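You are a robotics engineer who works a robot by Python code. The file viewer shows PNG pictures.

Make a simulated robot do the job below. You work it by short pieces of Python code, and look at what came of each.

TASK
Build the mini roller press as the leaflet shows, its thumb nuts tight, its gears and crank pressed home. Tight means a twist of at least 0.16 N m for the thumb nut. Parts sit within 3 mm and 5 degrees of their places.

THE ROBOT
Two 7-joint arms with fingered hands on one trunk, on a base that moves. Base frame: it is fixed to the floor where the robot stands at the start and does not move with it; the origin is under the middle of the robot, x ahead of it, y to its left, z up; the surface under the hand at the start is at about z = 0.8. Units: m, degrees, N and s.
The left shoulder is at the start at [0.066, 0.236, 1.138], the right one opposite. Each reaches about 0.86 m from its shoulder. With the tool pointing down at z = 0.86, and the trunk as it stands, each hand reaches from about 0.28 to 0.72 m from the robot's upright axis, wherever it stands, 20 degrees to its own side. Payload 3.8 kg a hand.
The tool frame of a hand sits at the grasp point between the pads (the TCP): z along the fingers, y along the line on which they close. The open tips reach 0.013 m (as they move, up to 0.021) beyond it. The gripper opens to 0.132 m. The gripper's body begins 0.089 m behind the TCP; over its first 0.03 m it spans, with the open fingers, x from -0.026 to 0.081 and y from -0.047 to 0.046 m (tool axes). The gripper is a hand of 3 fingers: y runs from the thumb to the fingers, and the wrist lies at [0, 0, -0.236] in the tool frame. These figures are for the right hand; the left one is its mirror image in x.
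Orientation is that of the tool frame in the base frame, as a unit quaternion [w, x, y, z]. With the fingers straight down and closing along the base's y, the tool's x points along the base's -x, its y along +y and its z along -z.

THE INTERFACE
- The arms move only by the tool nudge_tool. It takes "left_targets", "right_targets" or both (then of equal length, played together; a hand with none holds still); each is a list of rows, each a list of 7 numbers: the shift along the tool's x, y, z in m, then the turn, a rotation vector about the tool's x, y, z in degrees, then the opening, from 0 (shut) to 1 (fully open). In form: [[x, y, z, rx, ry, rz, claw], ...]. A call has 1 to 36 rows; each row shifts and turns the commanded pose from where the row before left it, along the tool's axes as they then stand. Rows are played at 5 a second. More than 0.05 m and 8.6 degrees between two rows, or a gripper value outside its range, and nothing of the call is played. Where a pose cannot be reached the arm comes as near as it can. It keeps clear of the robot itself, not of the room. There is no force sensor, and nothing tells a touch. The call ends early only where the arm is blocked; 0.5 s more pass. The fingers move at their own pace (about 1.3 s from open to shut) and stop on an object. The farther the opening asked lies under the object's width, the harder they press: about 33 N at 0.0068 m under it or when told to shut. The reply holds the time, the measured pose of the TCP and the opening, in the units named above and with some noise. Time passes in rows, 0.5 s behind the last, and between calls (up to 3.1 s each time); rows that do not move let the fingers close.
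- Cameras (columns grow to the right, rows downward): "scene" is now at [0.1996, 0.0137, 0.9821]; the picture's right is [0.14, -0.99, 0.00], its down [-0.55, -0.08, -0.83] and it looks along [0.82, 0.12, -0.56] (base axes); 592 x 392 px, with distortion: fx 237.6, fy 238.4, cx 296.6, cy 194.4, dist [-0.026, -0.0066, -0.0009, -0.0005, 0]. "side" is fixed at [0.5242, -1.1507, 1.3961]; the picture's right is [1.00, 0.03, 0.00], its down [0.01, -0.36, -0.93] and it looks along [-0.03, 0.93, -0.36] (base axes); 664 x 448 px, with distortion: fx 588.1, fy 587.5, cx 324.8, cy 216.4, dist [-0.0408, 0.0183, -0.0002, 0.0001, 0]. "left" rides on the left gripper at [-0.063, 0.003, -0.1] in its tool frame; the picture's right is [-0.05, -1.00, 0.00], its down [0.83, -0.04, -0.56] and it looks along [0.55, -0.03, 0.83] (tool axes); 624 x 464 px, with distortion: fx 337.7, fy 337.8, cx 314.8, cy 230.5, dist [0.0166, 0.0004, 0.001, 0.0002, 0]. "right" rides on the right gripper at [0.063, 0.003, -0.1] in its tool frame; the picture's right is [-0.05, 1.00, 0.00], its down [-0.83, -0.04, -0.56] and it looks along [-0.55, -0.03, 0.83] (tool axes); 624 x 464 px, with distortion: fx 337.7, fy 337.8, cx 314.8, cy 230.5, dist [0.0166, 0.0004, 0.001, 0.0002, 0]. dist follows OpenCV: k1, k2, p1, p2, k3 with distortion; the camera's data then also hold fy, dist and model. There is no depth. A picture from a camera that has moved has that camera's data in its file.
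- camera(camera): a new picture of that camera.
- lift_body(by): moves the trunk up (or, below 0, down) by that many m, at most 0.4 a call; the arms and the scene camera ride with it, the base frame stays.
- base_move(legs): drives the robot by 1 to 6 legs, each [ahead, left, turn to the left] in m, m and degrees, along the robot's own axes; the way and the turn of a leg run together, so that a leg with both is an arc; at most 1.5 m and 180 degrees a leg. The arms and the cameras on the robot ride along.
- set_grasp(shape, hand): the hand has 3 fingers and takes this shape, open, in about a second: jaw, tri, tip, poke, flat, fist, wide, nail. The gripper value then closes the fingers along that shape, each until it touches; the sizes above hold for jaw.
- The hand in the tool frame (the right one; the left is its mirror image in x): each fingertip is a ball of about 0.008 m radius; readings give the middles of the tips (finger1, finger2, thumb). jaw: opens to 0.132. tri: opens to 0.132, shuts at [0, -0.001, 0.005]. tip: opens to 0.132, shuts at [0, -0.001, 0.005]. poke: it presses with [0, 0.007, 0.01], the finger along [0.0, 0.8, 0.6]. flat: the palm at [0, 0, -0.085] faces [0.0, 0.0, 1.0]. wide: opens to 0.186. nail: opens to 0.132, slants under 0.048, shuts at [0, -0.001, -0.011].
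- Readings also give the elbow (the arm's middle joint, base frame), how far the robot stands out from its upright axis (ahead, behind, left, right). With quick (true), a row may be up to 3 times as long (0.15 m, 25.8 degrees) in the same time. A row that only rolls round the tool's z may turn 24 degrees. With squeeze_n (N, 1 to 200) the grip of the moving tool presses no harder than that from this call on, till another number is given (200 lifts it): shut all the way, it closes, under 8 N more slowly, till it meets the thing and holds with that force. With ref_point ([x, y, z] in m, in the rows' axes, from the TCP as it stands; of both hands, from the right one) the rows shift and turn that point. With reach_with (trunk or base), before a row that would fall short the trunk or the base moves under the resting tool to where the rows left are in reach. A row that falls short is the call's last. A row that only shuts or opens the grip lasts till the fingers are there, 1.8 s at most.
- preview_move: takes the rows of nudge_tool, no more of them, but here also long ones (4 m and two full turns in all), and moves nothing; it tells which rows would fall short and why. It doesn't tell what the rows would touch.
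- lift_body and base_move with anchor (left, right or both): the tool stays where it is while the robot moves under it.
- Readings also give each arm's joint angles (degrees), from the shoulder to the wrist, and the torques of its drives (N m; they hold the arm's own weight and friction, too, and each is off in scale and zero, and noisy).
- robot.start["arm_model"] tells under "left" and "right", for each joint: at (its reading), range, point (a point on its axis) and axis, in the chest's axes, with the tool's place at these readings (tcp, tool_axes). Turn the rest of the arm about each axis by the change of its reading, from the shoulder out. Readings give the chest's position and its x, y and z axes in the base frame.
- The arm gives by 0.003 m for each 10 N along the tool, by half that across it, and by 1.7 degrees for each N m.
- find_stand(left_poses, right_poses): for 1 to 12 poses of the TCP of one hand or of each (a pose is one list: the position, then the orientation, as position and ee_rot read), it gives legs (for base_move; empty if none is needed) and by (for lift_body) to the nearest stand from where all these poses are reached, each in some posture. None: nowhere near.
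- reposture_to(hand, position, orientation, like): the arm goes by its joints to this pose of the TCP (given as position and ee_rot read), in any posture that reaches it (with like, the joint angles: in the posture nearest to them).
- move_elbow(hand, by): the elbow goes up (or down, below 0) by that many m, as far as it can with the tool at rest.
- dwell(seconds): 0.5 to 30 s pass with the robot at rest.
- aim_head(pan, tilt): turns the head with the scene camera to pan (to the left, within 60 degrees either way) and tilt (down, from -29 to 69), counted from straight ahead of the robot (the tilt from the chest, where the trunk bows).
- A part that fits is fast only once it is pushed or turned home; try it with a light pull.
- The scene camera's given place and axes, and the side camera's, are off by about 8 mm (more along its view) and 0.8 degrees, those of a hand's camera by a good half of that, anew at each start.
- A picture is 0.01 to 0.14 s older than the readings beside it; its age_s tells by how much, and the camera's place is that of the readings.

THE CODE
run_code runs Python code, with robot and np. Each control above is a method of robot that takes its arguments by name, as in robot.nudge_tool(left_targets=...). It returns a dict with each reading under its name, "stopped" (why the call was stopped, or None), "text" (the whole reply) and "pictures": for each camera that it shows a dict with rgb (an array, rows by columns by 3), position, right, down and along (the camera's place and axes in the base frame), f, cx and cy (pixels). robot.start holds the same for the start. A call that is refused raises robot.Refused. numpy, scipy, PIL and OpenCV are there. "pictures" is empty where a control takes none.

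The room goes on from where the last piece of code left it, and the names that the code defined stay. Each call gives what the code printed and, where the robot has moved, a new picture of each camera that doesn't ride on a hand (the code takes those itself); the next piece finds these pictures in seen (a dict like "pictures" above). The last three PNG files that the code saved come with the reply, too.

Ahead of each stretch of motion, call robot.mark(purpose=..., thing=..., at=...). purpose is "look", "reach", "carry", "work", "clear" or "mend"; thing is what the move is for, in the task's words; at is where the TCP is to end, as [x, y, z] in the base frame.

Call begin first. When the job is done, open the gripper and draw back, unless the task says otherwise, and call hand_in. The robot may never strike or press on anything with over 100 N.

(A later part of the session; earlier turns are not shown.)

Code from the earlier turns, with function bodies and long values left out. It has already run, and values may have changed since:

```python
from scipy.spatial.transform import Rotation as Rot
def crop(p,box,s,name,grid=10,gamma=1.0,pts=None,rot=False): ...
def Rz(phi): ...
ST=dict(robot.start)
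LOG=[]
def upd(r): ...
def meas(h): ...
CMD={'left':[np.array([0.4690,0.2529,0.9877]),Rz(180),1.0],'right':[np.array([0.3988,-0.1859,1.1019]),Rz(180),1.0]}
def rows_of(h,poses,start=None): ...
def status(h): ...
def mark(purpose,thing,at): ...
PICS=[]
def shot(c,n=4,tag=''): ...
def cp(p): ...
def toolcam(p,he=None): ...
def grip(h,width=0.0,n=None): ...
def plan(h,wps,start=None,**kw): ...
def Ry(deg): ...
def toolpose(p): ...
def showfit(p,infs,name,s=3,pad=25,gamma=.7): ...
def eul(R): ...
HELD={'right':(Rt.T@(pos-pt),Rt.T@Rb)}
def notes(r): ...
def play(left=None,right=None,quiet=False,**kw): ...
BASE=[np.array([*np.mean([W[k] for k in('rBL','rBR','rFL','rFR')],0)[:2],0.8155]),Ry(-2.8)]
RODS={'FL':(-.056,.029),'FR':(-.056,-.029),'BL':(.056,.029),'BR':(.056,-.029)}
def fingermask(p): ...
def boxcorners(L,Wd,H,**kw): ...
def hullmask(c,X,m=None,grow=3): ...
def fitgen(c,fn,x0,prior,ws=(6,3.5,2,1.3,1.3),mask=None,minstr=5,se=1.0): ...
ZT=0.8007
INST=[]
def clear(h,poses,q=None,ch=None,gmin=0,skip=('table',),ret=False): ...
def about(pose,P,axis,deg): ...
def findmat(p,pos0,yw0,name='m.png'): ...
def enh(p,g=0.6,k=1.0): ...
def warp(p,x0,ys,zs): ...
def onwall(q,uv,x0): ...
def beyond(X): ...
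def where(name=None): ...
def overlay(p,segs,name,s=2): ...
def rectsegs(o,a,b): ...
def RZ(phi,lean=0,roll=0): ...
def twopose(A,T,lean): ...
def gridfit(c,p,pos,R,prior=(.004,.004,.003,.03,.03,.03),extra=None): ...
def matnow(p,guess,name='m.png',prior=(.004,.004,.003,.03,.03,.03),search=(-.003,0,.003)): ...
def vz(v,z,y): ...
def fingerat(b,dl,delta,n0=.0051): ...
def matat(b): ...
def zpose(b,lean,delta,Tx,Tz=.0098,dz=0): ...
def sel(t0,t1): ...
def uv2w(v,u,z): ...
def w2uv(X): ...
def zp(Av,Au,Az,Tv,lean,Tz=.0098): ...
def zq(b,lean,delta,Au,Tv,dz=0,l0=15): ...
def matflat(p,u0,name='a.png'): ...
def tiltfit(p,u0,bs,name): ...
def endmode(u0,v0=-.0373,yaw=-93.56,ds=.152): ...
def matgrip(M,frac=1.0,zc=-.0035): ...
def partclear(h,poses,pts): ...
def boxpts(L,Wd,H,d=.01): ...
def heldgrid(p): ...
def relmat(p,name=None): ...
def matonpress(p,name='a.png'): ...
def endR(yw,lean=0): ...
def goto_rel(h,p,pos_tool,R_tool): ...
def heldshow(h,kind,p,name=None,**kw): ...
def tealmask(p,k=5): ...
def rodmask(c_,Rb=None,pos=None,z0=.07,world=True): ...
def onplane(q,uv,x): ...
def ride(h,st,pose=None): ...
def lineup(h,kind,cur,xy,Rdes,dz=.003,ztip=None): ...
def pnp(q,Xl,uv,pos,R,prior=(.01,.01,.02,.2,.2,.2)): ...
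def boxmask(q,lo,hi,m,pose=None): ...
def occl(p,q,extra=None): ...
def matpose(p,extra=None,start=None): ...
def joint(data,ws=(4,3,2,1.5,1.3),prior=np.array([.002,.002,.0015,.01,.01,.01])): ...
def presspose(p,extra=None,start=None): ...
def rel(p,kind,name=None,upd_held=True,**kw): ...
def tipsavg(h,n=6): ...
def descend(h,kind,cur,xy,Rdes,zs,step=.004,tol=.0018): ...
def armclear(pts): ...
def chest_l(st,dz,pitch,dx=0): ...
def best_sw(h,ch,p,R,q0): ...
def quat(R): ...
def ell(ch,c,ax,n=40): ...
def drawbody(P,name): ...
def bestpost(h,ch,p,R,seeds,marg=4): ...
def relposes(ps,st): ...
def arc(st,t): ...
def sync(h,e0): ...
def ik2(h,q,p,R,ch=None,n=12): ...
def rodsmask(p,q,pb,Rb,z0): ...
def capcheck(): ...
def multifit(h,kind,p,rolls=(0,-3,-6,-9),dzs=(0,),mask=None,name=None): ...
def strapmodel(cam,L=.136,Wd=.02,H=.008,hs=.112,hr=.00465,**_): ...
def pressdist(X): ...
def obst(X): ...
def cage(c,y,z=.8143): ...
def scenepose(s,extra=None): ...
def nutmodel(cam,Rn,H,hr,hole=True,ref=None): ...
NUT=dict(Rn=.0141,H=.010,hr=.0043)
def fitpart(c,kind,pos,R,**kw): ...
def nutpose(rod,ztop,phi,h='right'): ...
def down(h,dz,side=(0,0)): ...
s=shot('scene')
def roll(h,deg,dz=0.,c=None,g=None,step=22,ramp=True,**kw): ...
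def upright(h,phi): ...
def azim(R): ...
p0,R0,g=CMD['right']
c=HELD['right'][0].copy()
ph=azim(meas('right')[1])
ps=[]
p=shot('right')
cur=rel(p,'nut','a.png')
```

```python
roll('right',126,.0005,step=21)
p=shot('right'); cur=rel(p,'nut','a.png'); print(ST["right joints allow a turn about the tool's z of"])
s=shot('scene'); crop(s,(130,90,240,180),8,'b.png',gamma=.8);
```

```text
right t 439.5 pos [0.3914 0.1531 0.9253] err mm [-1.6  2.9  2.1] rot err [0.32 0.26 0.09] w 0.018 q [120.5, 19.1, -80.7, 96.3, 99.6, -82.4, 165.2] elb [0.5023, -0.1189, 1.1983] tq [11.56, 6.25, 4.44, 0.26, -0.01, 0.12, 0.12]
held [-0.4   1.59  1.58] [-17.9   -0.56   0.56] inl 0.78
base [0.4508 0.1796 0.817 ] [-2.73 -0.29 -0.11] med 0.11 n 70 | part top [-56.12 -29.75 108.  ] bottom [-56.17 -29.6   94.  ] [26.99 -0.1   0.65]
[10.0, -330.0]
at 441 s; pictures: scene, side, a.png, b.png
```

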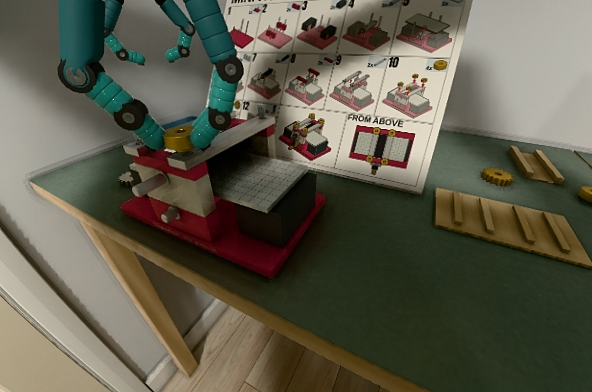

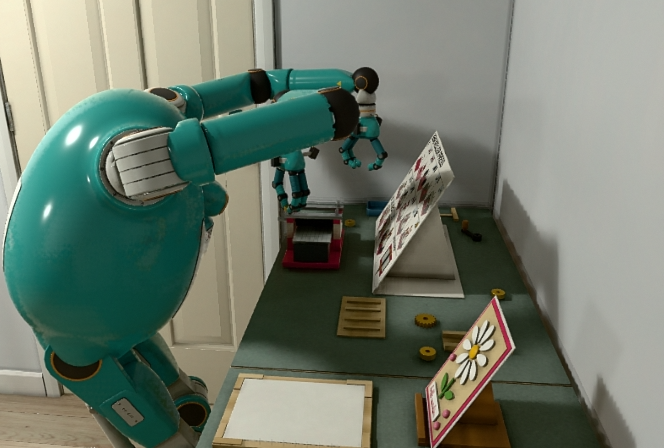

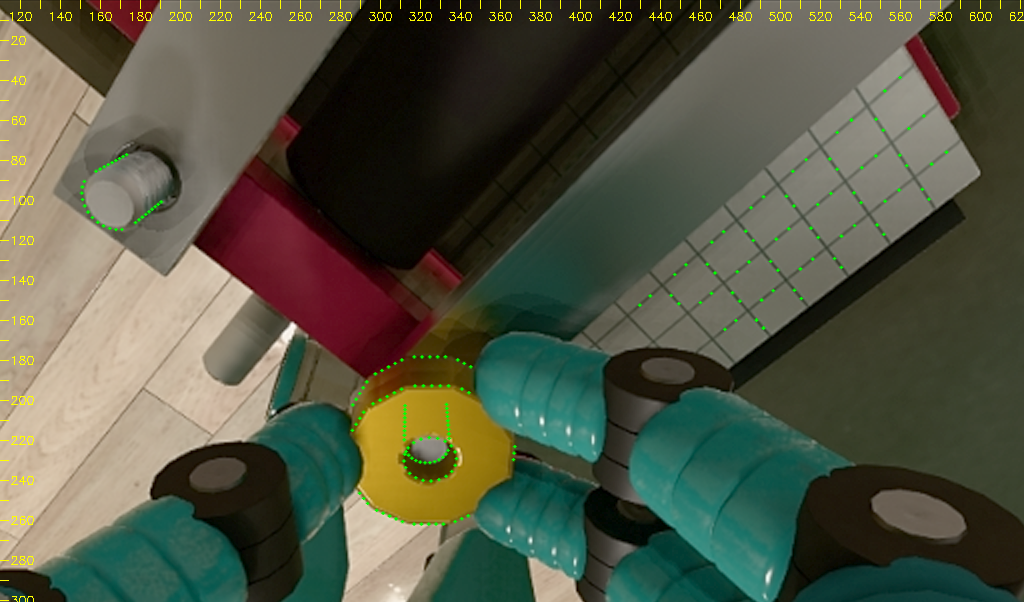

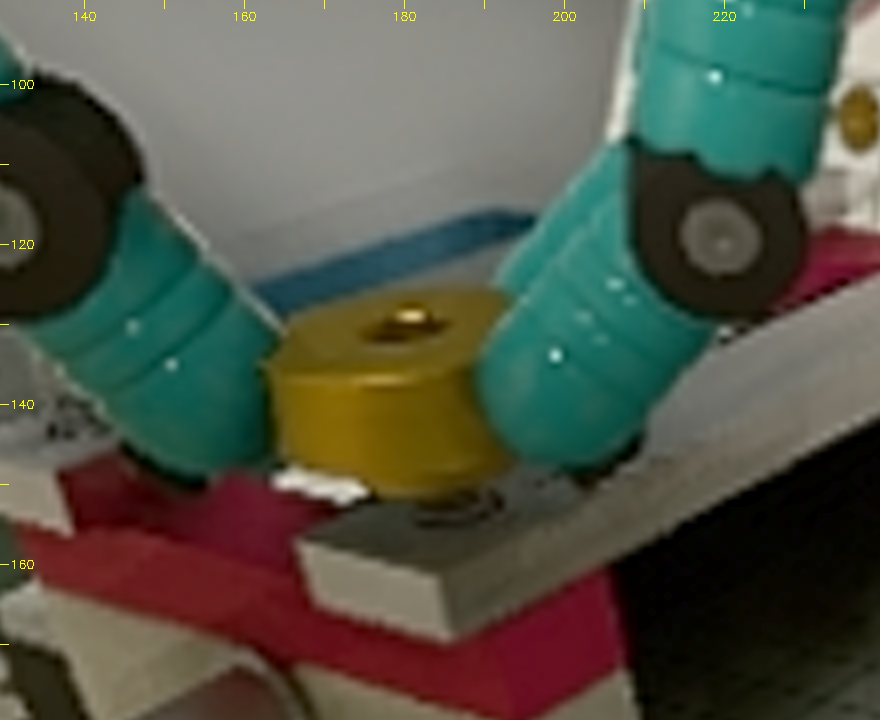

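```python
def stroke_rows(deg,dz,g,step=23):
    n=max(1,int(np.ceil(abs(deg)/step+(1 if abs(deg)>2*step else 0)))); w=np.ones(n)
    if n>2: w[0]=w[-1]=.5
    w/=w.sum(); return [[0.,0.,float(dz*a),0.,0.,float(deg*a),float(g)] for a in w]
def runrows(h,rows,c,**kw):
    p,R,g=CMD[h]; c=np.array(c,float); r=upd(robot.nudge_tool(**{h+'_targets':rows},ref_point=[float(v) for v in c],**kw)); notes(r)
    q=p+R@c
    for w in rows: q=q+R@np.array(w[:3]); R=R@Rot.from_rotvec(np.radians(w[3:6])).as_matrix(); g=w[6]
    CMD[h]=[q-R@c,R,g]; status(h); return r
CN=np.array([-.0003,.0016,.002]); GO=.034/.132
rows=[[0,0,-.0012,0,0,0,0.],[0,0,0,0,0,0,GO]]+stroke_rows(-330,0,GO)
runrows('right',rows,CN)
p=shot('right'); HELD['right']=(CN.copy(),HELD['right'][1]@Ry(-330)); cur=rel(p,'nut','a.png'); print(ST['right_fingertips'])
```

```text
right t 448.8 pos [0.3917 0.1527 0.9254] err mm [-2.1  2.2  1. ] rot err [0.17 0.05 0.4 ] w 0.0344 q [112.6, 17.0, -72.3, 96.0, 92.1, -91.7, -164.3] elb [0.5041, -0.1205, 1.1542] tq [12.76, 5.5, 5.49, 0.71, -0.31, 0.01, 0.04]
held [-1.45  1.25  1.73] [12.51 -3.67 -0.61] inl 0.71
base [0.4503 0.178  0.8165] [-2.63 -0.31 -0.07] med 0.21 n 128 | part top [-56.61 -29.5  107.66] bottom [-55.82 -29.28  93.69] [27.59 -3.29 -0.69]
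[[0.0125, 0.0248, 0.0053], [-0.0119, 0.0255, 0.0044], [0.0005, -0.0262, 0.0043]]
at 449 s; pictures: scene, side, a.png
```

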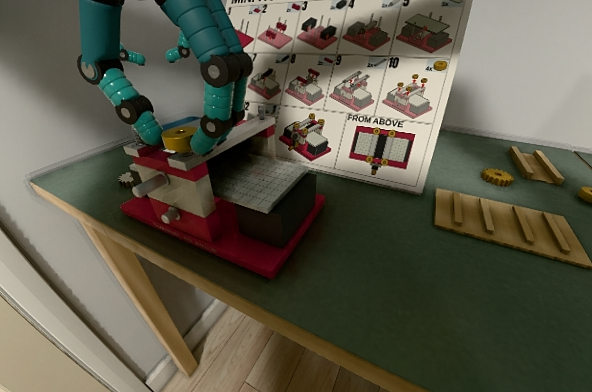

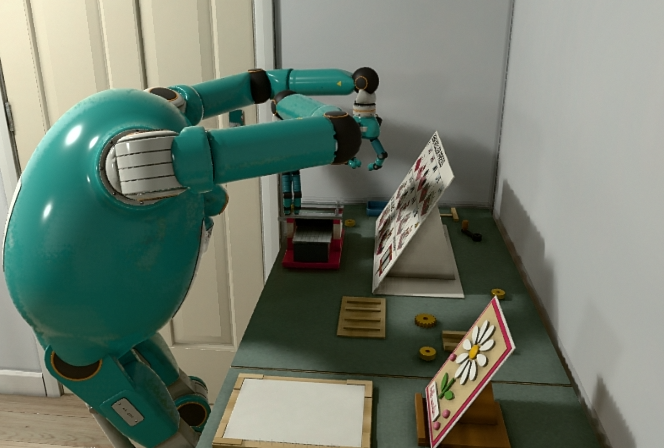

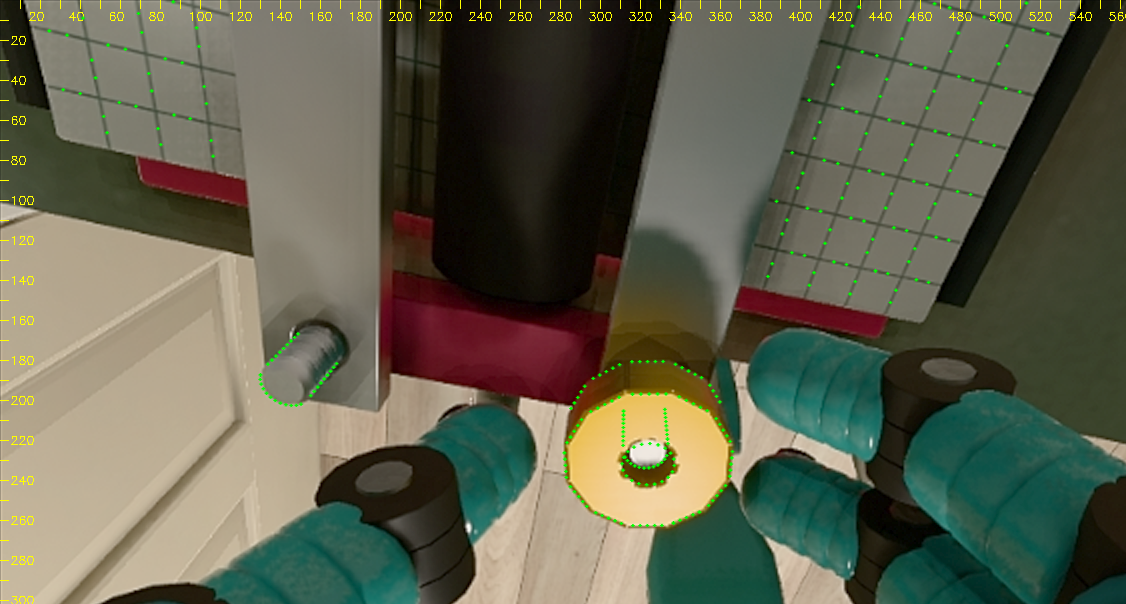

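```python
rows=[[-.0005,0,0,0,0,0,GO*.85],[0,0,0,0,0,0,0.]]+stroke_rows(330,.0014,0.)
runrows('right',rows,CN)
p=shot('right'); HELD['right']=(CN.copy(),HELD['right'][1]); cur=rel(p,'nut','a.png'); print(ST['right_fingertips'])
s=shot('scene'); crop(s,(130,90,240,180),8,'b.png',gamma=.8);
```

```text
right t 453.9 pos [0.3902 0.1531 0.9246] err mm [-2.3  3.   1.6] rot err [0.15 0.07 0.09] w 0.0199 q [120.0, 19.0, -80.3, 96.5, 99.0, -83.0, 165.6] elb [0.503, -0.1215, 1.1925] tq [13.23, 5.96, 5.04, -0.72, -0.07, 0.17, 0.14]
held [0.17 1.23 0.69] [17.81 -2.97  1.53] inl 0.83
base [0.4511 0.1782 0.8188] [-2.76 -0.38 -0.1 ] med 0.13 n 77 | part top [-55.91 -29.62 107.4 ] bottom [-56.01 -28.89  93.42] [62.61 -2.46  1.72]
[[0.0123, 0.0164, 0.0049], [-0.012, 0.0156, 0.0053], [0.0003, -0.0185, 0.0033]]
at 455 s; pictures: scene, side, a.png, b.png
```

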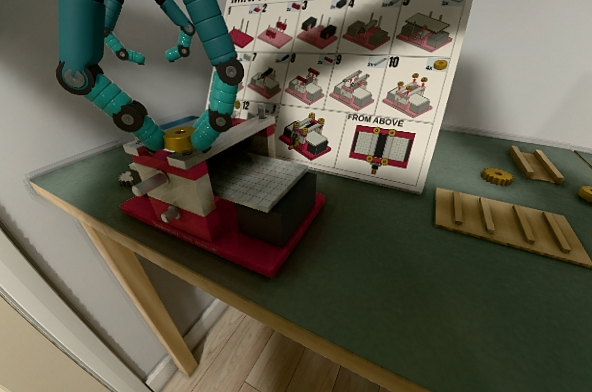

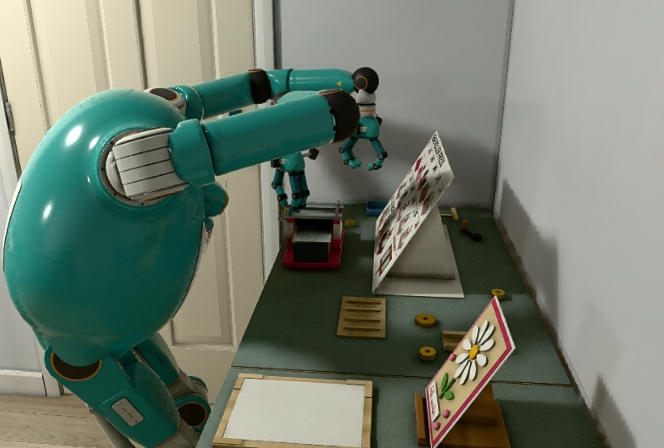

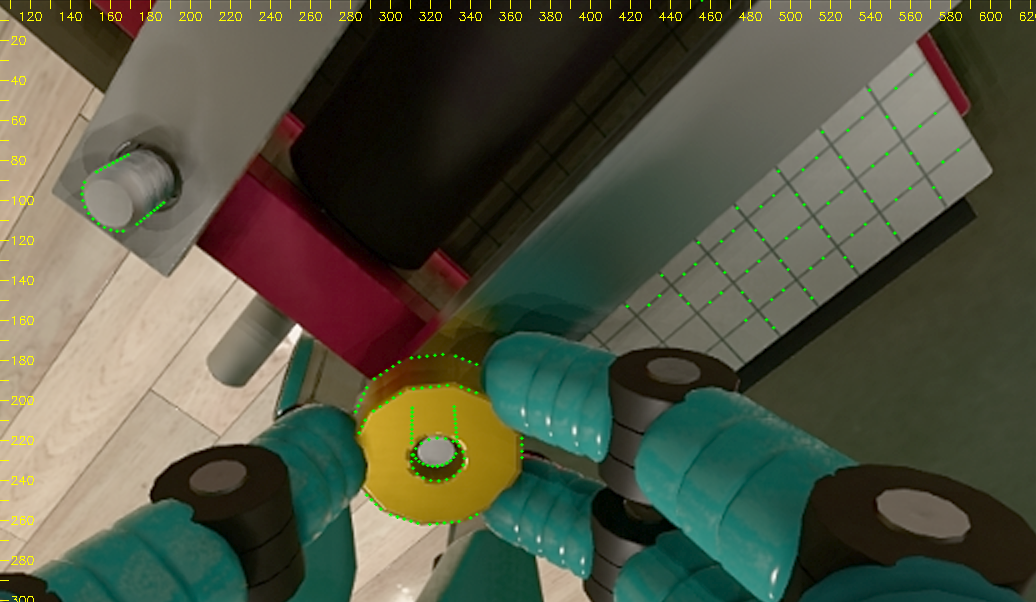

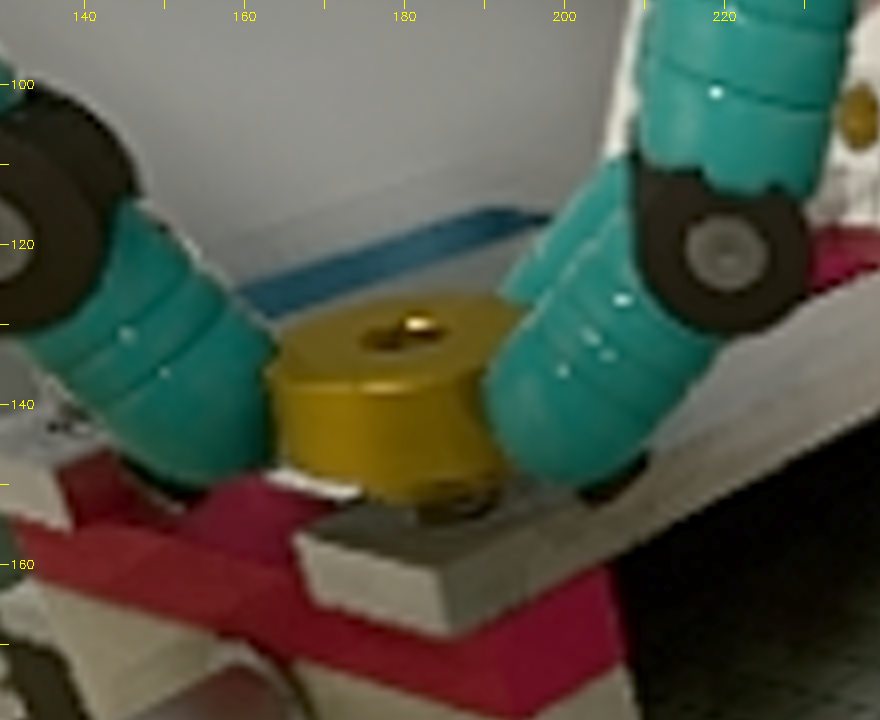

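```python
def nutz(p,rod,z0,name=None,show=True):
    """height and yaw of a nut that sits plumb on its rod, in the press's frame"""
    q=cp(p); m=fingermask(p); c0=BASE[0]+BASE[1]@np.array([*RODS[rod],z0])
    pos,Rb,inf=presspose(p,hullmask(q,c0+boxcorners(.03,.03,.014),m)); best=None
    cam=Rb.T@(q['position']-pos)
    for y0 in(0,7.5,15,22.5):
        c=np.array([*RODS[rod],z0]); X,T=nutmodel(Ry(y0).T@(cam-c),**NUT); X,T=X[X[:,2]>-.001],T[X[:,2]>-.001]
        def fn(x):
            R=Rb@Ry(y0+np.degrees(x[3])); return pos+Rb@(c+x[:3])+X@R.T,T@R.T
        x,i=fitgen(q,fn,np.zeros(4),(.0002,.0002,.002,.1),mask=tealmask(p)); sc=i['inl']-np.median(np.abs(i['r']))
        if best is None or sc>best[0]: best=(sc,x,i,y0)
    sc,x,i,y0=best; top=np.array([*RODS[rod],z0])+x[:3]; pt,Rt=toolpose(p); ct=Rt.T@(pos+Rb@top-pt)
    if show: print('nut top',np.round(top*1000,2),'yaw %.1f'%((y0+np.degrees(x[3]))%30),'in tool',np.round(ct*1000,2),'inl %.2f'%i['inl'],'| press',pos,eul(Rb),inf['n'])
    if name: showfit(q,[i],name,5,pad=25)
    return top,(y0+np.degrees(x[3]))%30,ct
for pp in PICS[-12:]:
    if pp['cam']=='right':
        try: print(pp['t'],end=' '); nutz(pp,'FR',.108)
        except Exception as e: print(e)
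rows=[[0,0,0,0,0,0,GO]]+stroke_rows(-330,0,GO)+[[0,0,0,0,0,0,0.]]+stroke_rows(330,.0011,0.)
print(len(rows)); runrows('right',rows,CN)
p=shot('right'); nutz(p,'FR',.106,'a.png'); print(ST['right_fingertips'])
s=shot('scene'); crop(s,(130,90,240,180),8,'b.png',gamma=.8);
```

```text
425.7 nut top [-55.95 -29.   107.45] yaw 6.1 in tool [ 0.44  1.71 10.75] inl 0.40 | press [0.4501 0.1786 0.8165] [-2.72 -0.14  0.16] 143
426.4 nut top [-56.12 -29.01 111.98] yaw 22.5 in tool [0.35 0.82 2.76] inl 0.53 | press [0.4493 0.1788 0.8176] [-2.75  0.16  0.18] 143
428.3 nut top [-56.42 -29.11 109.92] yaw 12.2 in tool [-0.01  1.29  1.83] inl 0.57 | press [0.449  0.1779 0.8174] [-2.82  0.29 -0.07] 147
430.0 nut top [-56.03 -28.94 109.07] yaw 5.8 in tool [-0.08  1.48  1.58] inl 0.98 | press [0.4496 0.1786 0.8166] [-2.69 -0.1  -0.04] 143
434.3 nut top [-55.84 -28.91 109.31] yaw 3.8 in tool [0.12 1.49 0.95] inl 0.73 | press [0.4501 0.1798 0.8168] [-2.81 -0.37  0.15] 72
439.5 nut top [-55.91 -29.27 108.64] yaw 25.9 in tool [0.08 1.4  0.93] inl 0.86 | press [0.4508 0.1796 0.817 ] [-2.73 -0.29 -0.11] 70
448.8 nut top [-56.04 -29.23 108.18] yaw 27.4 in tool [-0.83  1.13  1.21] inl 0.54 | press [0.4503 0.178  0.8165] [-2.63 -0.31 -0.07] 128
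453.9 nut top [-55.85 -29.2  107.62] yaw 2.7 in tool [0.51 0.98 0.47] inl 0.79 | press [0.4511 0.1782 0.8188] [-2.76 -0.38 -0.1 ] 77
34
right t 467.7 pos [0.3911 0.1529 0.9232] err mm [-1.4  2.8  1.3] rot err [0.   0.14 0.2 ] w 0.019 q [119.2, 18.7, -80.1, 96.0, 98.5, -83.3, 165.1] elb [0.5021, -0.1199, 1.1929] tq [13.09, 5.54, 4.93, -0.06, -0.02, -0.15, 0.03]
nut top [-55.96 -29.16 106.22] yaw 7.1 in tool [-0.46  1.42  0.47] inl 0.84 | press [0.4504 0.178  0.8164] [-2.83 -0.21  0.1 ] 69
[[0.0123, 0.0164, 0.0049], [-0.0122, 0.0178, 0.0055], [-0.0003, -0.0175, 0.0032]]
at 469 s; pictures: scene, side, a.png, b.png
```

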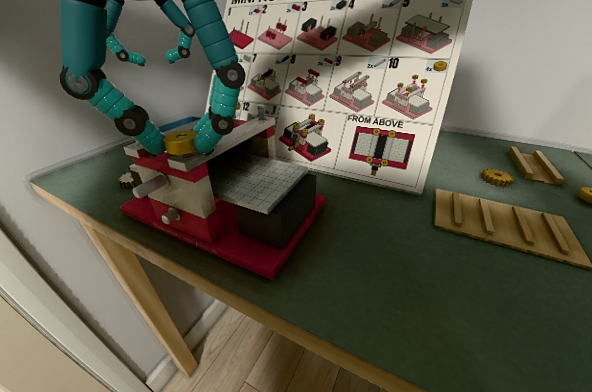

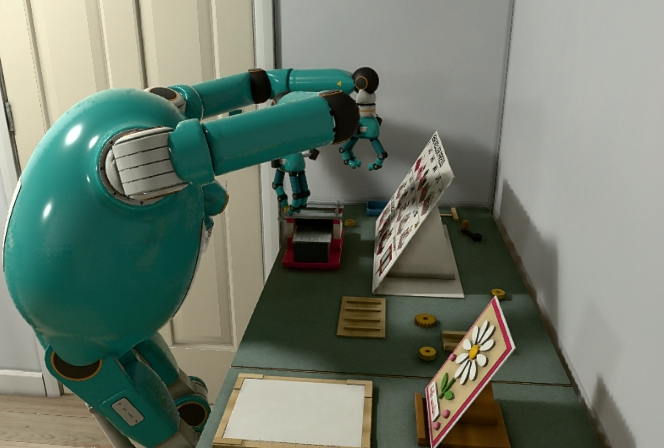

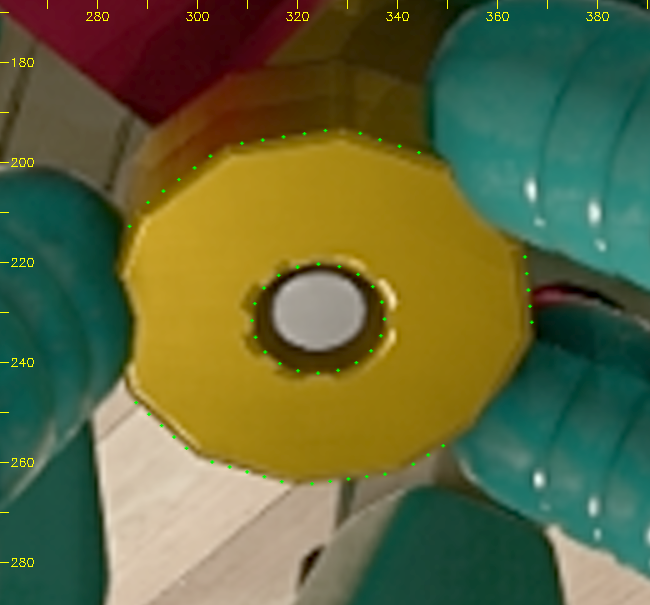

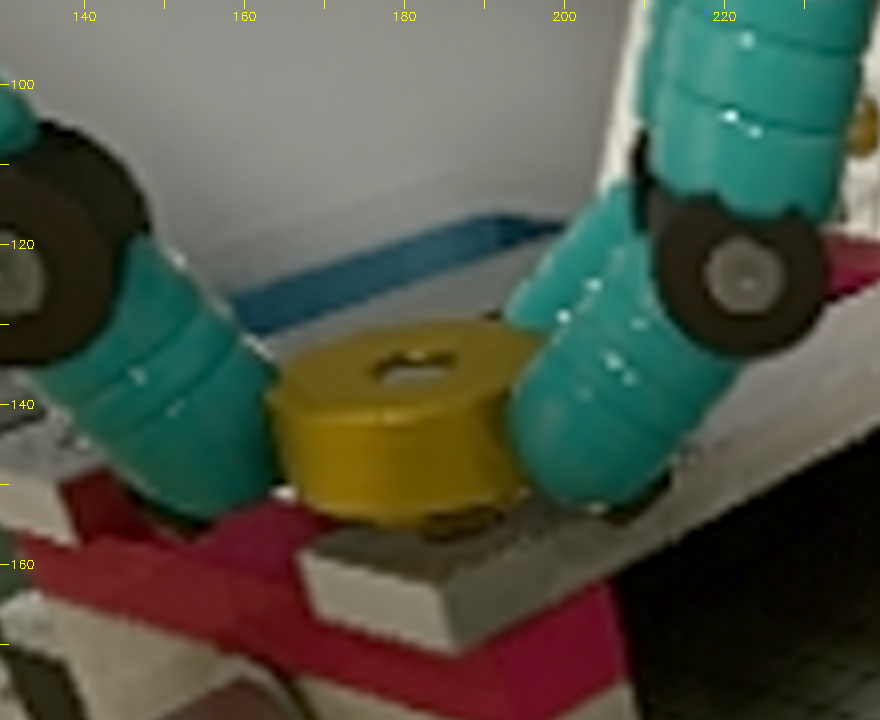

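```python
rows=[[0,0,0,0,0,0,GO]]+stroke_rows(-330,-.0012,GO)+[[0,0,0,0,0,0,0.]]+stroke_rows(330,.0009,0.)
runrows('right',rows,CN)
p=shot('right'); nutz(p,'FR',.105,'a.png'); print(ST['right_fingertips'])
s=shot('scene'); crop(s,(130,90,240,180),8,'b.png',gamma=.8);
```

```text
right t 481.0 pos [0.3909 0.1525 0.9227] err mm [-1.6  2.4  0.5] rot err [ 0.32  0.26 -0.06] w 0.0179 q [119.4, 18.9, -80.0, 96.4, 98.5, -83.1, 165.6] elb [0.5038, -0.1219, 1.1929] tq [13.25, 6.34, 5.02, -0.5, -0.34, 0.02, 0.05]
nut top [-55.9  -29.06 104.87] yaw 7.7 in tool [0.39 1.76 1.89] inl 0.84 | press [0.4502 0.1798 0.8166] [-2.72 -0.39  0.09] 58
[[0.0119, 0.0182, 0.0048], [-0.0122, 0.0158, 0.0044], [-0.0003, -0.0175, 0.0032]]
at 482 s; pictures: scene, side, a.png, b.png
```

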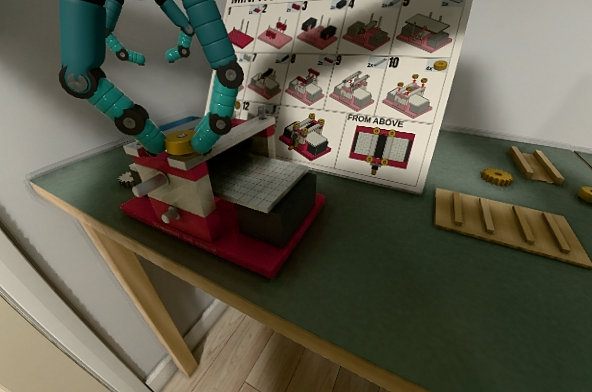

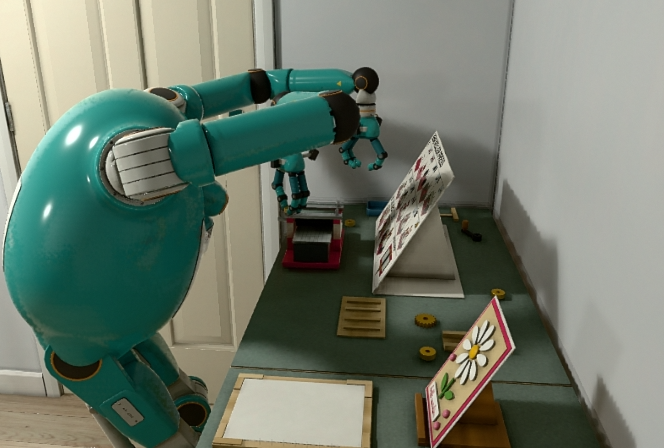

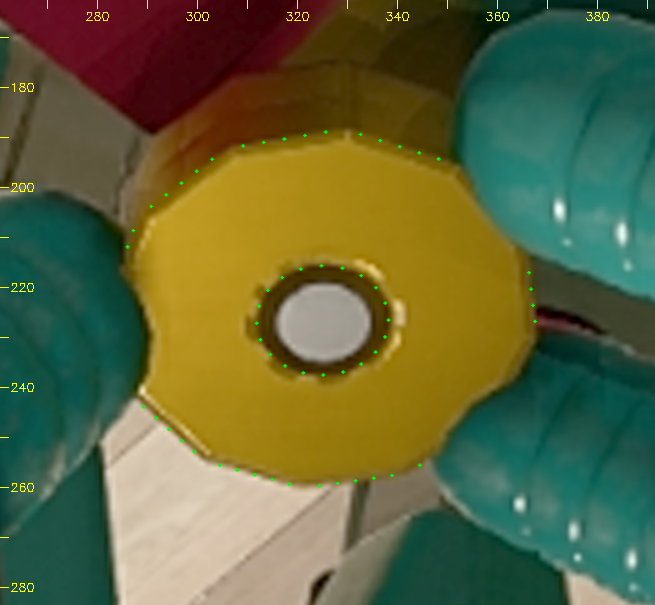

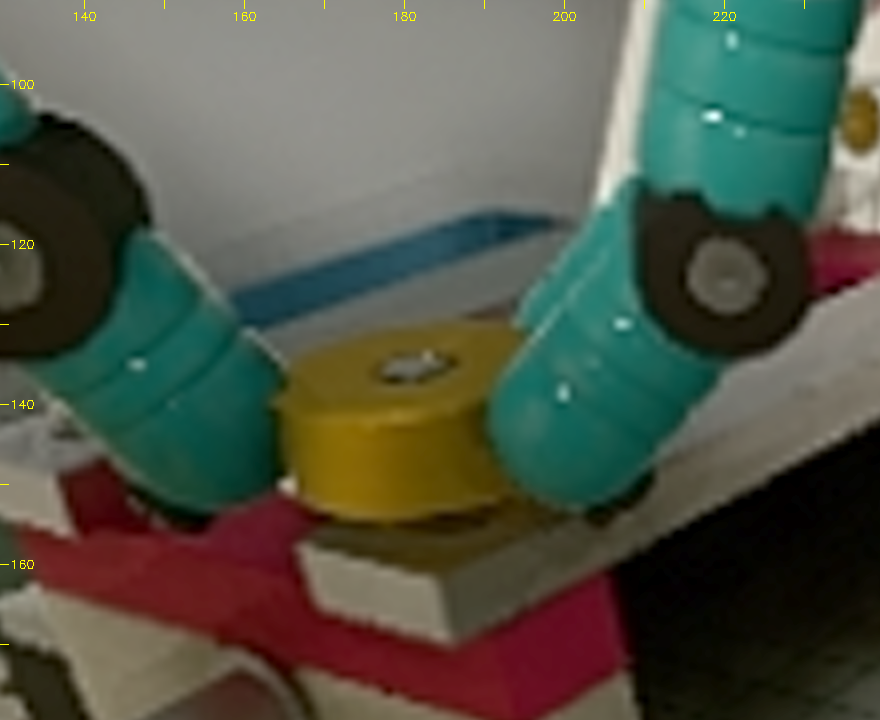

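```python
def tyaw(h,p,name=None):
    """nut's place and yaw (mod 30) in the tool frame"""
    c=toolcam(p); best=None; F=np.diag([1,-1,-1.])
    for y0 in(0,7.5,15,22.5):
        X,T=nutmodel((F@Ry(y0)).T@(c['position']-CN),**NUT); X,T=X[X[:,2]>-.001],T[X[:,2]>-.001]
        def fn(x):
            R=F@Ry(y0+np.degrees(x[3])); return CN+x[:3]+X@R.T,T@R.T
        x,i=fitgen(c,fn,np.zeros(4),(.001,.001,.001,.1),mask=tealmask(p)); sc=i['inl']-np.median(np.abs(i['r']))
        if best is None or sc>best[0]: best=(sc,x,i,y0)
    sc,x,i,y0=best
    if name: showfit(c,[i],name,5,pad=25)
    print('  in tool',np.round((CN+x[:3])*1000,2),'yaw %.1f'%((y0+np.degrees(x[3]))%30),'inl %.2f'%i['inl'],'tips',np.round(np.array(ST[h+'_fingertips'])*1000,1).tolist(),'tq7',ST[h+'_joint torques'][6]); return (y0+np.degrees(x[3]))%30
rows=[[0,0,0,0,0,0,GO]]+stroke_rows(-330,0,GO)+[[0,0,0,0,0,0,0.]]+stroke_rows(60,.0003,0.,step=15)
runrows('right',rows,CN,squeeze_n=16)
y0=tyaw('right',shot('right'))
for k in range(5):
    if abs(ST['right_joint torques'][6])>.2: break
    runrows('right',stroke_rows(50,.00015,0.,step=13),CN); p=shot('right'); y1=tyaw('right',p,'a.png')
    if abs((y1-y0+15)%30-15)>3: break
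    y0=y1
s=shot('scene'); crop(s,(130,90,240,180),8,'b.png',gamma=.8);
```

```text
right t 492.2 pos [0.393  0.1537 0.9219] err mm [-1.7  4.1 -0. ] rot err [0.36 0.03 0.1 ] w 0.0167 q [112.2, 17.2, -72.7, 96.2, 91.9, -91.1, -104.1] elb [0.5066, -0.1227, 1.1536] tq [12.63, 5.65, 5.47, 1.6, 0.29, -0.11, 0.12]
  in tool [-0.35  1.56  1.72] yaw 23.9 inl 0.95 tips [[11.7, 15.7, 4.8], [-12.2, 15.8, 4.4], [-0.2, -16.3, 3.7]] tq7 0.12
right t 494.3 pos [0.3936 0.1509 0.923 ] err mm [-1.3  2.7  1.2] rot err [ 0.04  0.28 -0.03] w 0.0167 q [113.7, 17.8, -74.1, 96.3, 93.5, -89.6, -54.2] elb [0.5062, -0.1219, 1.1589] tq [13.33, 4.42, 5.2, 0.87, 0.28, -0.11, 0.09]
  in tool [-0.12  1.57  1.06] yaw 23.5 inl 1.00 tips [[11.7, 15.7, 4.8], [-12.2, 15.8, 4.4], [-0.2, -16.3, 3.7]] tq7 0.09
right t 496.4 pos [0.3929 0.1519 0.922 ] err mm [-1.   4.7  0.4] rot err [ 0.51  0.09 -0.09] w 0.0167 q [113.9, 18.3, -75.0, 97.1, 93.5, -88.4, -3.7] elb [0.5068, -0.1262, 1.1634] tq [12.97, 5.43, 4.96, 1.46, 0.23, 0.02, 0.07]
  in tool [-0.36  1.77  1.24] yaw 21.8 inl 0.91 tips [[11.7, 15.7, 4.8], [-12.2, 15.8, 4.4], [-0.2, -16.3, 3.7]] tq7 0.07
right t 498.9 pos [0.3919 0.1509 0.9223] err mm [-0.7  3.6  0.8] rot err [0.27 0.02 0.87] w 0.0167 q [115.2, 18.4, -76.0, 97.2, 94.7, -87.5, 45.7] elb [0.5073, -0.1232, 1.1712] tq [13.27, 6.86, 6.05, -0.43, -0.17, -0.05, 0.23]
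  in tool [-1.05  1.94  2.48] yaw 0.8 inl 0.87 tips [[11.7, 15.7, 4.8], [-12.2, 17.3, 5.9], [-0.2, -16.3, 3.7]] tq7 0.23
at 500 s; pictures: scene, side, a.png, b.png
```

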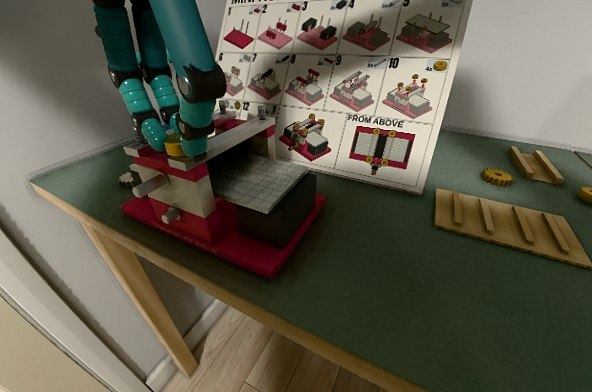

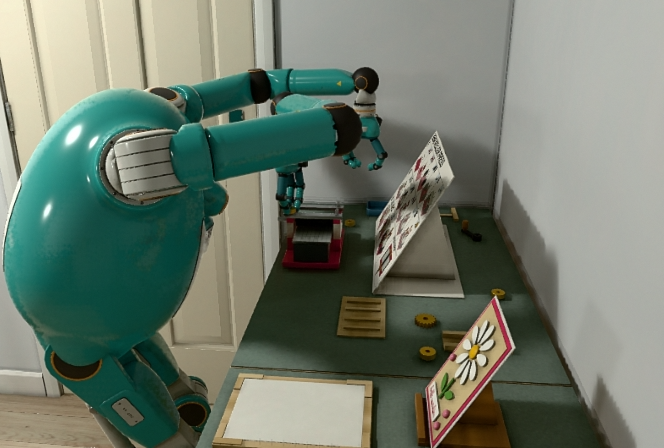

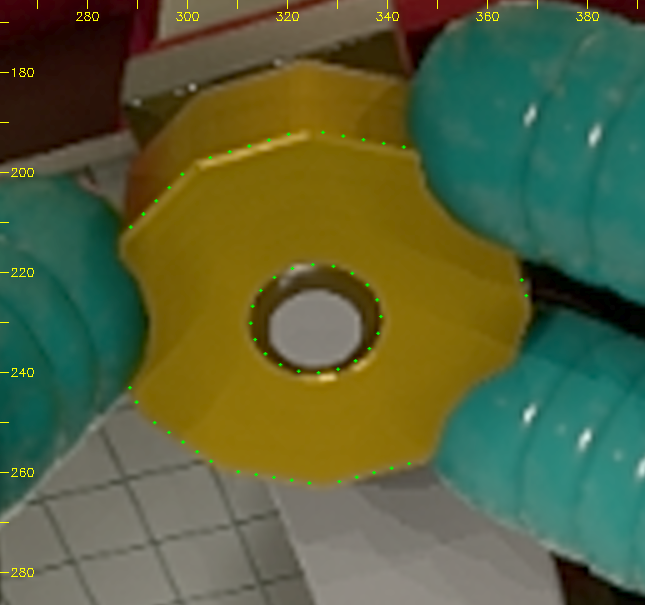

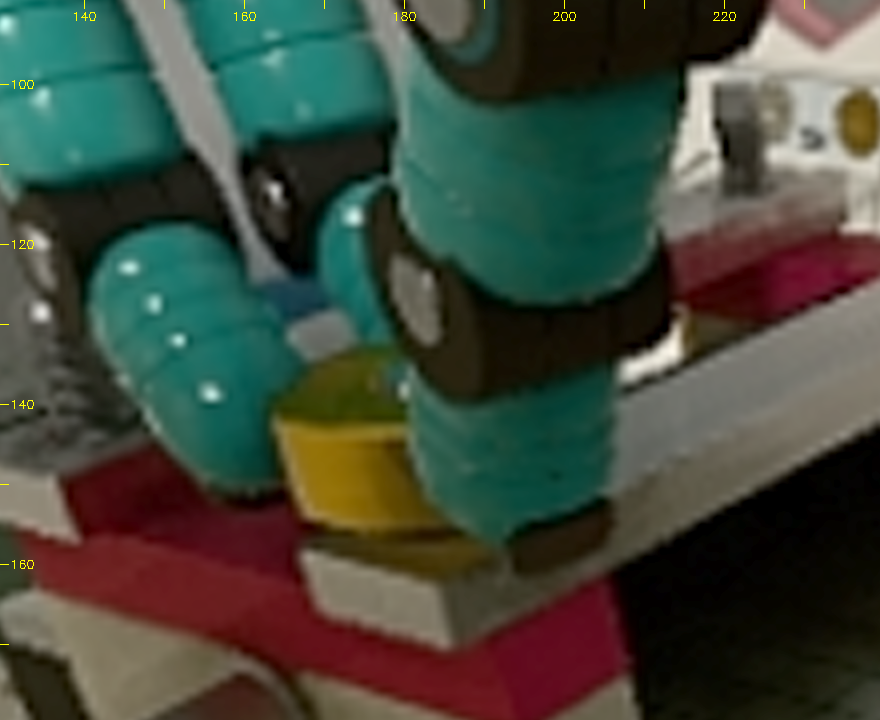

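```python
nutz(p,'FR',.104)
runrows('right',[[0,0,0,0,0,0,0.]]+stroke_rows(14,0,0.,step=4),CN,squeeze_n=28); p=shot('right'); y1=tyaw('right',p,'a.png'); nutz(p,'FR',.104)
print([ (l['right_joint angles'][6],l['right_joint torques'][6]) for l in LOG[-22:] if 'right_joint torques' in l])
```

```text
nut top [-55.88 -28.76 103.82] yaw 13.0 in tool [-0.65  1.81  1.82] inl 0.80 | press [0.4488 0.1787 0.8161] [-2.6   0.05  0.2 ] 96
right t 504.6 pos [0.3903 0.1511 0.9229] err mm [-2.   3.6  1.4] rot err [0.54 0.2  1.15] w 0.0169 q [115.2, 18.5, -76.0, 97.3, 94.7, -87.3, 59.4] elb [0.5071, -0.1252, 1.168] tq [13.47, 8.23, 5.75, -0.96, -0.37, -0.56, 0.52]
  in tool [-1.35  2.19  2.11] yaw 4.8 inl 0.83 tips [[12.1, 15.5, 5.2], [-12.3, 17.9, 5.6], [-0.2, -16.3, 3.7]] tq7 0.52
nut top [-55.87 -29.   104.41] yaw 7.7 in tool [-0.81  2.22  1.21] inl 0.77 | press [0.4502 0.1794 0.8173] [-2.74 -0.16  0.05] 155
[(-118.6, 0.06), (-132.1, 0.13), (-132.0, 0.05), (-132.6, 0.04), (-84.4, 0.09), (-84.6, 0.06), (-84.6, 0.05), (-84.4, 0.1), (-84.4, 0.08), (-84.5, 0.07), (-70.1, 0.05), (40.1, 0.1), (165.2, 0.12), (-164.3, 0.04), (165.6, 0.14), (165.1, 0.03), (165.6, 0.05), (-104.1, 0.12), (-54.2, 0.09), (-3.7, 0.07), (45.7, 0.23), (59.4, 0.52)]
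at 505 s; pictures: scene, side, a.png
```

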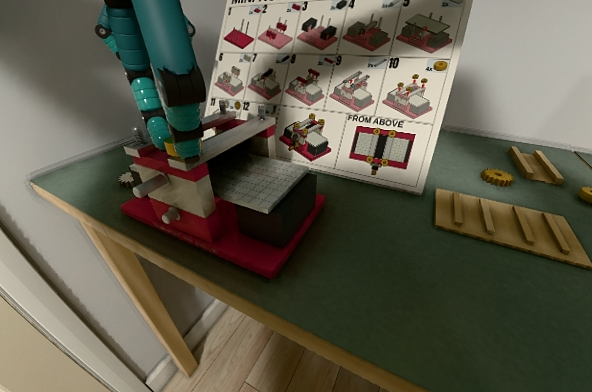

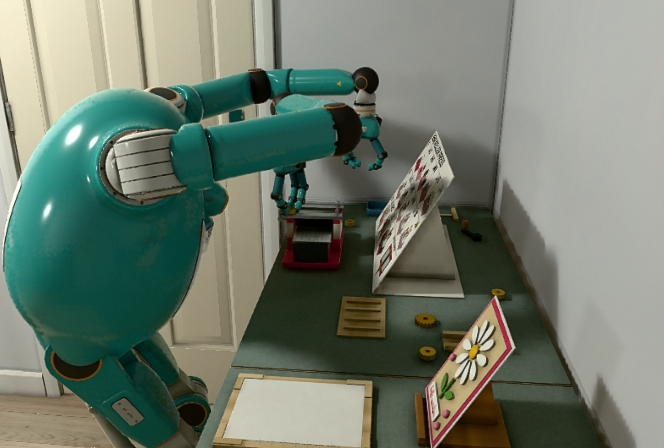

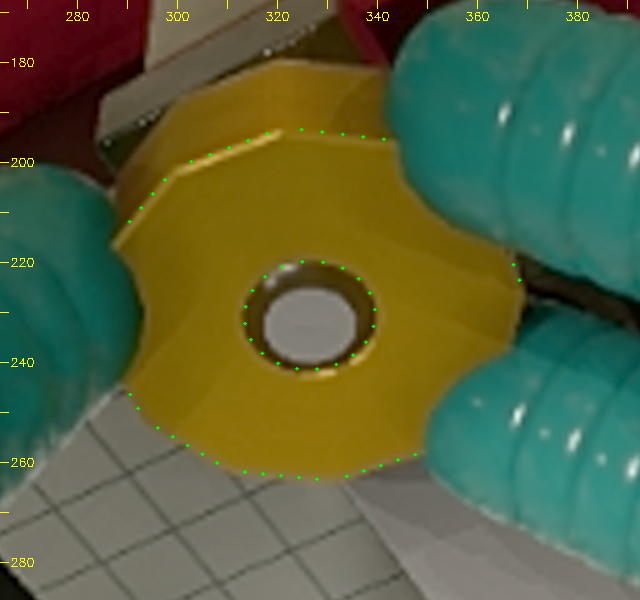

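```python
def addnut(rod): INST.append((np.array([RODS[rod][0]-.0125,RODS[rod][1]-.0125,.0902]),np.array([RODS[rod][0]+.0125,RODS[rod][1]+.0125,.1043])))
addnut('FR')
N4=np.array([.5365,.346,ZT+.014]); N2=np.array([.670,-.280,ZT+.014])
for phi in range(120,300,20):
    R=Rz(phi); pg=N4-R@CN
    print(phi,end=' '); clear('left',plan('left',[(pg+[0,0,.05],R,.036),(pg,R,.036)]))
for phi in range(240,361,20):
    R=Rz(phi); pg=N2-R@CN; p0,R0,g=CMD['right']
    print(phi,end=' '); clear('right',plan('right',[(p0+[0,0,.04],R0,.036),((.55,-.2,.95),R,.036),(pg+[0,0,.05],R,.036),(pg,R,.036)])[6:])
```

```text
120 left n 18 ikerr 0.0002 q end [  85.   66.  -70.   91.  -94.   80. -121.] elbow [0.264 0.46  1.106] {'hand-leaflet': (32, 17), 'hand-lplate': (26, 17), 'hand-press': (25, 17), 'arm-leftwall': (22, 13), 'arm-lever': (23, 17)}
140 left n 16 ikerr 0.0002 q end [  85.   66.  -70.   91.  -94.   80. -101.] elbow [0.264 0.459 1.107] {'hand-leaflet': (37, 15), 'hand-lplate': (31, 15), 'hand-press': (12, 15), 'arm-leftwall': (22, 11), 'arm-lever': (24, 15)}
160 left n 13 ikerr 0.0002 q end [ 85.  66. -70.  91. -94.  80. -81.] elbow [0.265 0.459 1.107] {'hand-lplate': (40, 12), 'hand-press': (15, 12), 'arm-leftwall': (23, 9), 'arm-lever': (24, 12)}
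180 left n 11 ikerr 0.0001 q end [ 85.  66. -70.  91. -94.  80. -61.] elbow [0.265 0.459 1.107] {'hand-press': (23, 10), 'arm-leftwall': (23, 7), 'arm-lever': (24, 10)}
200 left n 8 ikerr 0.0001 q end [ 85.  66. -71.  91. -94.  80. -41.] elbow [0.266 0.459 1.107] {'hand-press': (32, 7), 'arm-leftwall': (23, 4), 'arm-lever': (25, 7)}
220 left n 6 ikerr 0.0001 q end [ 85.  66. -71.  90. -94.  80. -21.] elbow [0.266 0.458 1.107] {'hand-lplate': (39, 5), 'hand-press': (43, 5), 'arm-leftwall': (24, 3), 'arm-lever': (25, 5)}
240 left n 6 ikerr 0.0001 q end [ 86.  66. -71.  90. -94.  80.  -2.] elbow [0.266 0.458 1.108] {'hand-leaflet': (39, 5), 'hand-lplate': (33, 5), 'arm-leftwall': (24, 3), 'arm-lever': (26, 5)}
260 left n 7 ikerr 0.0001 q end [ 86.  66. -71.  90. -93.  80.  18.] elbow [0.267 0.458 1.108] {'hand-leaflet': (34, 6), 'hand-lplate': (30, 6), 'hand-press': (44, 6), 'arm-leftwall': (24, 3), 'arm-lever': (26, 6)}
280 left n 9 ikerr 0.0002 q end [ 86.  66. -71.  90. -93.  80.  38.] elbow [0.267 0.458 1.109] {'hand-leaflet': (35, 8), 'hand-lplate': (30, 8), 'hand-press': (30, 8), 'arm-leftwall': (24, 5), 'arm-lever': (27, 8)}
240 right n 14 ikerr 0.0001 q end [  80.   80.  -71.   96.   90.  -75. -100.] elbow [ 0.464 -0.482  1.131] {'hand-chan': (35, 13)}
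260 right n 17 ikerr 0.0001 q end [  79.   80.  -69.   96.   89.  -75. -120.] elbow [ 0.463 -0.482  1.128] {'hand-card': (42, 16), 'hand-chan': (22, 16)}
280 right n 19 ikerr 0.0001 q end [  78.   79.  -68.   95.   89.  -76. -140.] elbow [ 0.463 -0.482  1.125] {'hand-card': (27, 18), 'hand-chan': (10, 18)}
300 right n 22 ikerr 0.0001 q end [  77.   79.  -67.   95.   89.  -77. -160.] elbow [ 0.463 -0.482  1.123] {'hand-card': (26, 21), 'hand-chan': (10, 21)}
320 right n 24 ikerr 0.0489 q end [  71.   78.  -58.  102.   81.  -80. -170.] elbow [ 0.458 -0.487  1.106] {'hand-card': (40, 23), 'hand-chan': (19, 23)}
340 right n 24 ikerr 0.0118 q end [ 125.   73. -136.   95.  114.  -48.  154.] elbow [ 0.487 -0.417  1.244] {'hand-card': (41, 23), 'hand-chan': (31, 23)}
360 right n 21 ikerr 0.0001 q end [ 90.  81. -85.  96.  94. -69. 140.] elbow [ 0.469 -0.474  1.157] {'hand-card': (42, 20), 'hand-chan': (45, 20)}
at 505 s; pictures: none, as the robot has not moved
```

```python
p0,R0,g=CMD['right']
mark('clear','thumb nut',p0+[0,0,.03])
upd(robot.set_grasp(shape='jaw',hand='left')); CMD['left'][2]=1.0
grip('right',.036,12)
R2=Rz(240); pg2=N2-R2@CN-np.array([-.001,.004,0]); CNL=CN*[-1,1,1]; R4=Rz(230); pg4=N4-R4@CNL-np.array([0,.0007,.001])
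p0,R0,g=CMD['right']
psr=plan('right',[(p0+[0,0,.035],R0,.036),((.50,-.06,.965),Rz(200),.036),((.63,-.25,.92),Rz(236),.04),(pg2+[0,0,.03],R2,.04)],step=.045,astep=8.4)
psl=plan('left',[(pg4+[0,0,.08],R4,.045),(pg4+[0,0,.03],R4,.04)],step=.012)
clear('right',psr); clear('left',psl); print(len(psr),len(psl),azim(R0))
```

```text
width 0.0349 tips [[0.0116, 0.0267, 0.0056], [-0.0119, 0.0259, 0.006], [0.0, -0.0262, 0.0039]]
right n 17 ikerr 0.0001 q end [  81.   82.  -68.   97.   92.  -79. -101.] elbow [ 0.459 -0.487  1.141] {'hand-rods': (16, 0), 'hand-chan': (41, 16), 'hand-press': (11, 0)}
left n 13 ikerr 0.0002 q end [ 88.  67. -70.  91. -92.  83. -11.] elbow [0.265 0.46  1.121] {'hand-leaflet': (45, 0), 'arm-leftwall': (23, 8), 'arm-lever': (36, 12)}
17 13 148.00043731041288
at 508 s; pictures: scene, side
```

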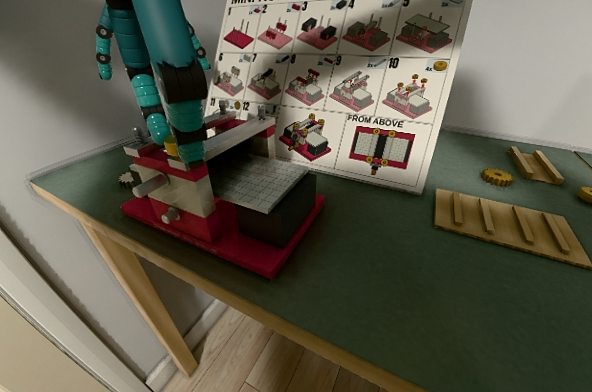

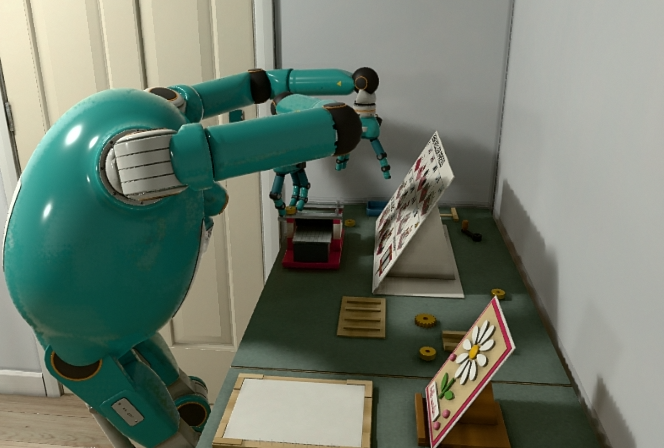

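```python
mark('reach','thumb nuts',pg2)
play(right=psr,left=psl)
def findnut(h,guess,name=None):
    p=shot(h); q=cp(p); best=None
    for d in[(0,0),(.003,0),(-.003,0),(0,.003),(0,-.003)]:
      for y in(0,10,20):
        pos,R,inf=fitpart(q,'nut',guess+[*d,0],Ry(y),prior=(.005,.005,.002,.005,.005,.1),mask=tealmask(p),yaws=(0,))
        sc=inf['inl']-np.median(np.abs(inf['r']))*.5
        if best is None or sc>best[0]: best=(sc,pos,R,inf)
      if best[3]['inl']>.9: break
    sc,pos,R,inf=best; print(h,'nut',pos,eul(R),'inl %.2f'%inf['inl'],'n',inf['n'])
    if name: showfit(q,[inf],name,3,pad=80)
    return p,pos,R
pr,n2,Rn2=findnut('right',N2,'a.png'); pl,n4,Rn4=findnut('left',N4,'b.png')
```

```text
left t 511.5 pos [0.5374 0.3453 0.845 ] err mm [-0.5  0.8 -0.7] rot err [ 0.61 -0.22  0.31] w 0.0401 q [87.5, 67.2, -69.2, 91.8, -92.5, 83.0, -10.9] elb [0.2662, 0.4559, 1.1198] tq [13.64, 7.97, 7.08, 0.37, -0.06, 0.06, -0.25]
right t 511.5 pos [ 0.6708 -0.2821  0.8461] err mm [-1.4  3.  -0.6] rot err [0.44 0.39 0.16] w 0.0384 q [81.5, 81.3, -68.2, 96.0, 92.1, -78.7, -100.8] elb [0.46, -0.4859, 1.1407] tq [10.34, 10.73, 4.94, 0.68, -0.34, 0.1, 0.11]
right nut [ 0.6705 -0.2796  0.8142] [-4.63 -0.01  0.  ] inl 1.00 n 100
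left nut [0.5348 0.3471 0.8131] [-6.3  -0.03  0.01] inl 0.93 n 105
at 512 s; pictures: scene, side, a.png, b.png
```

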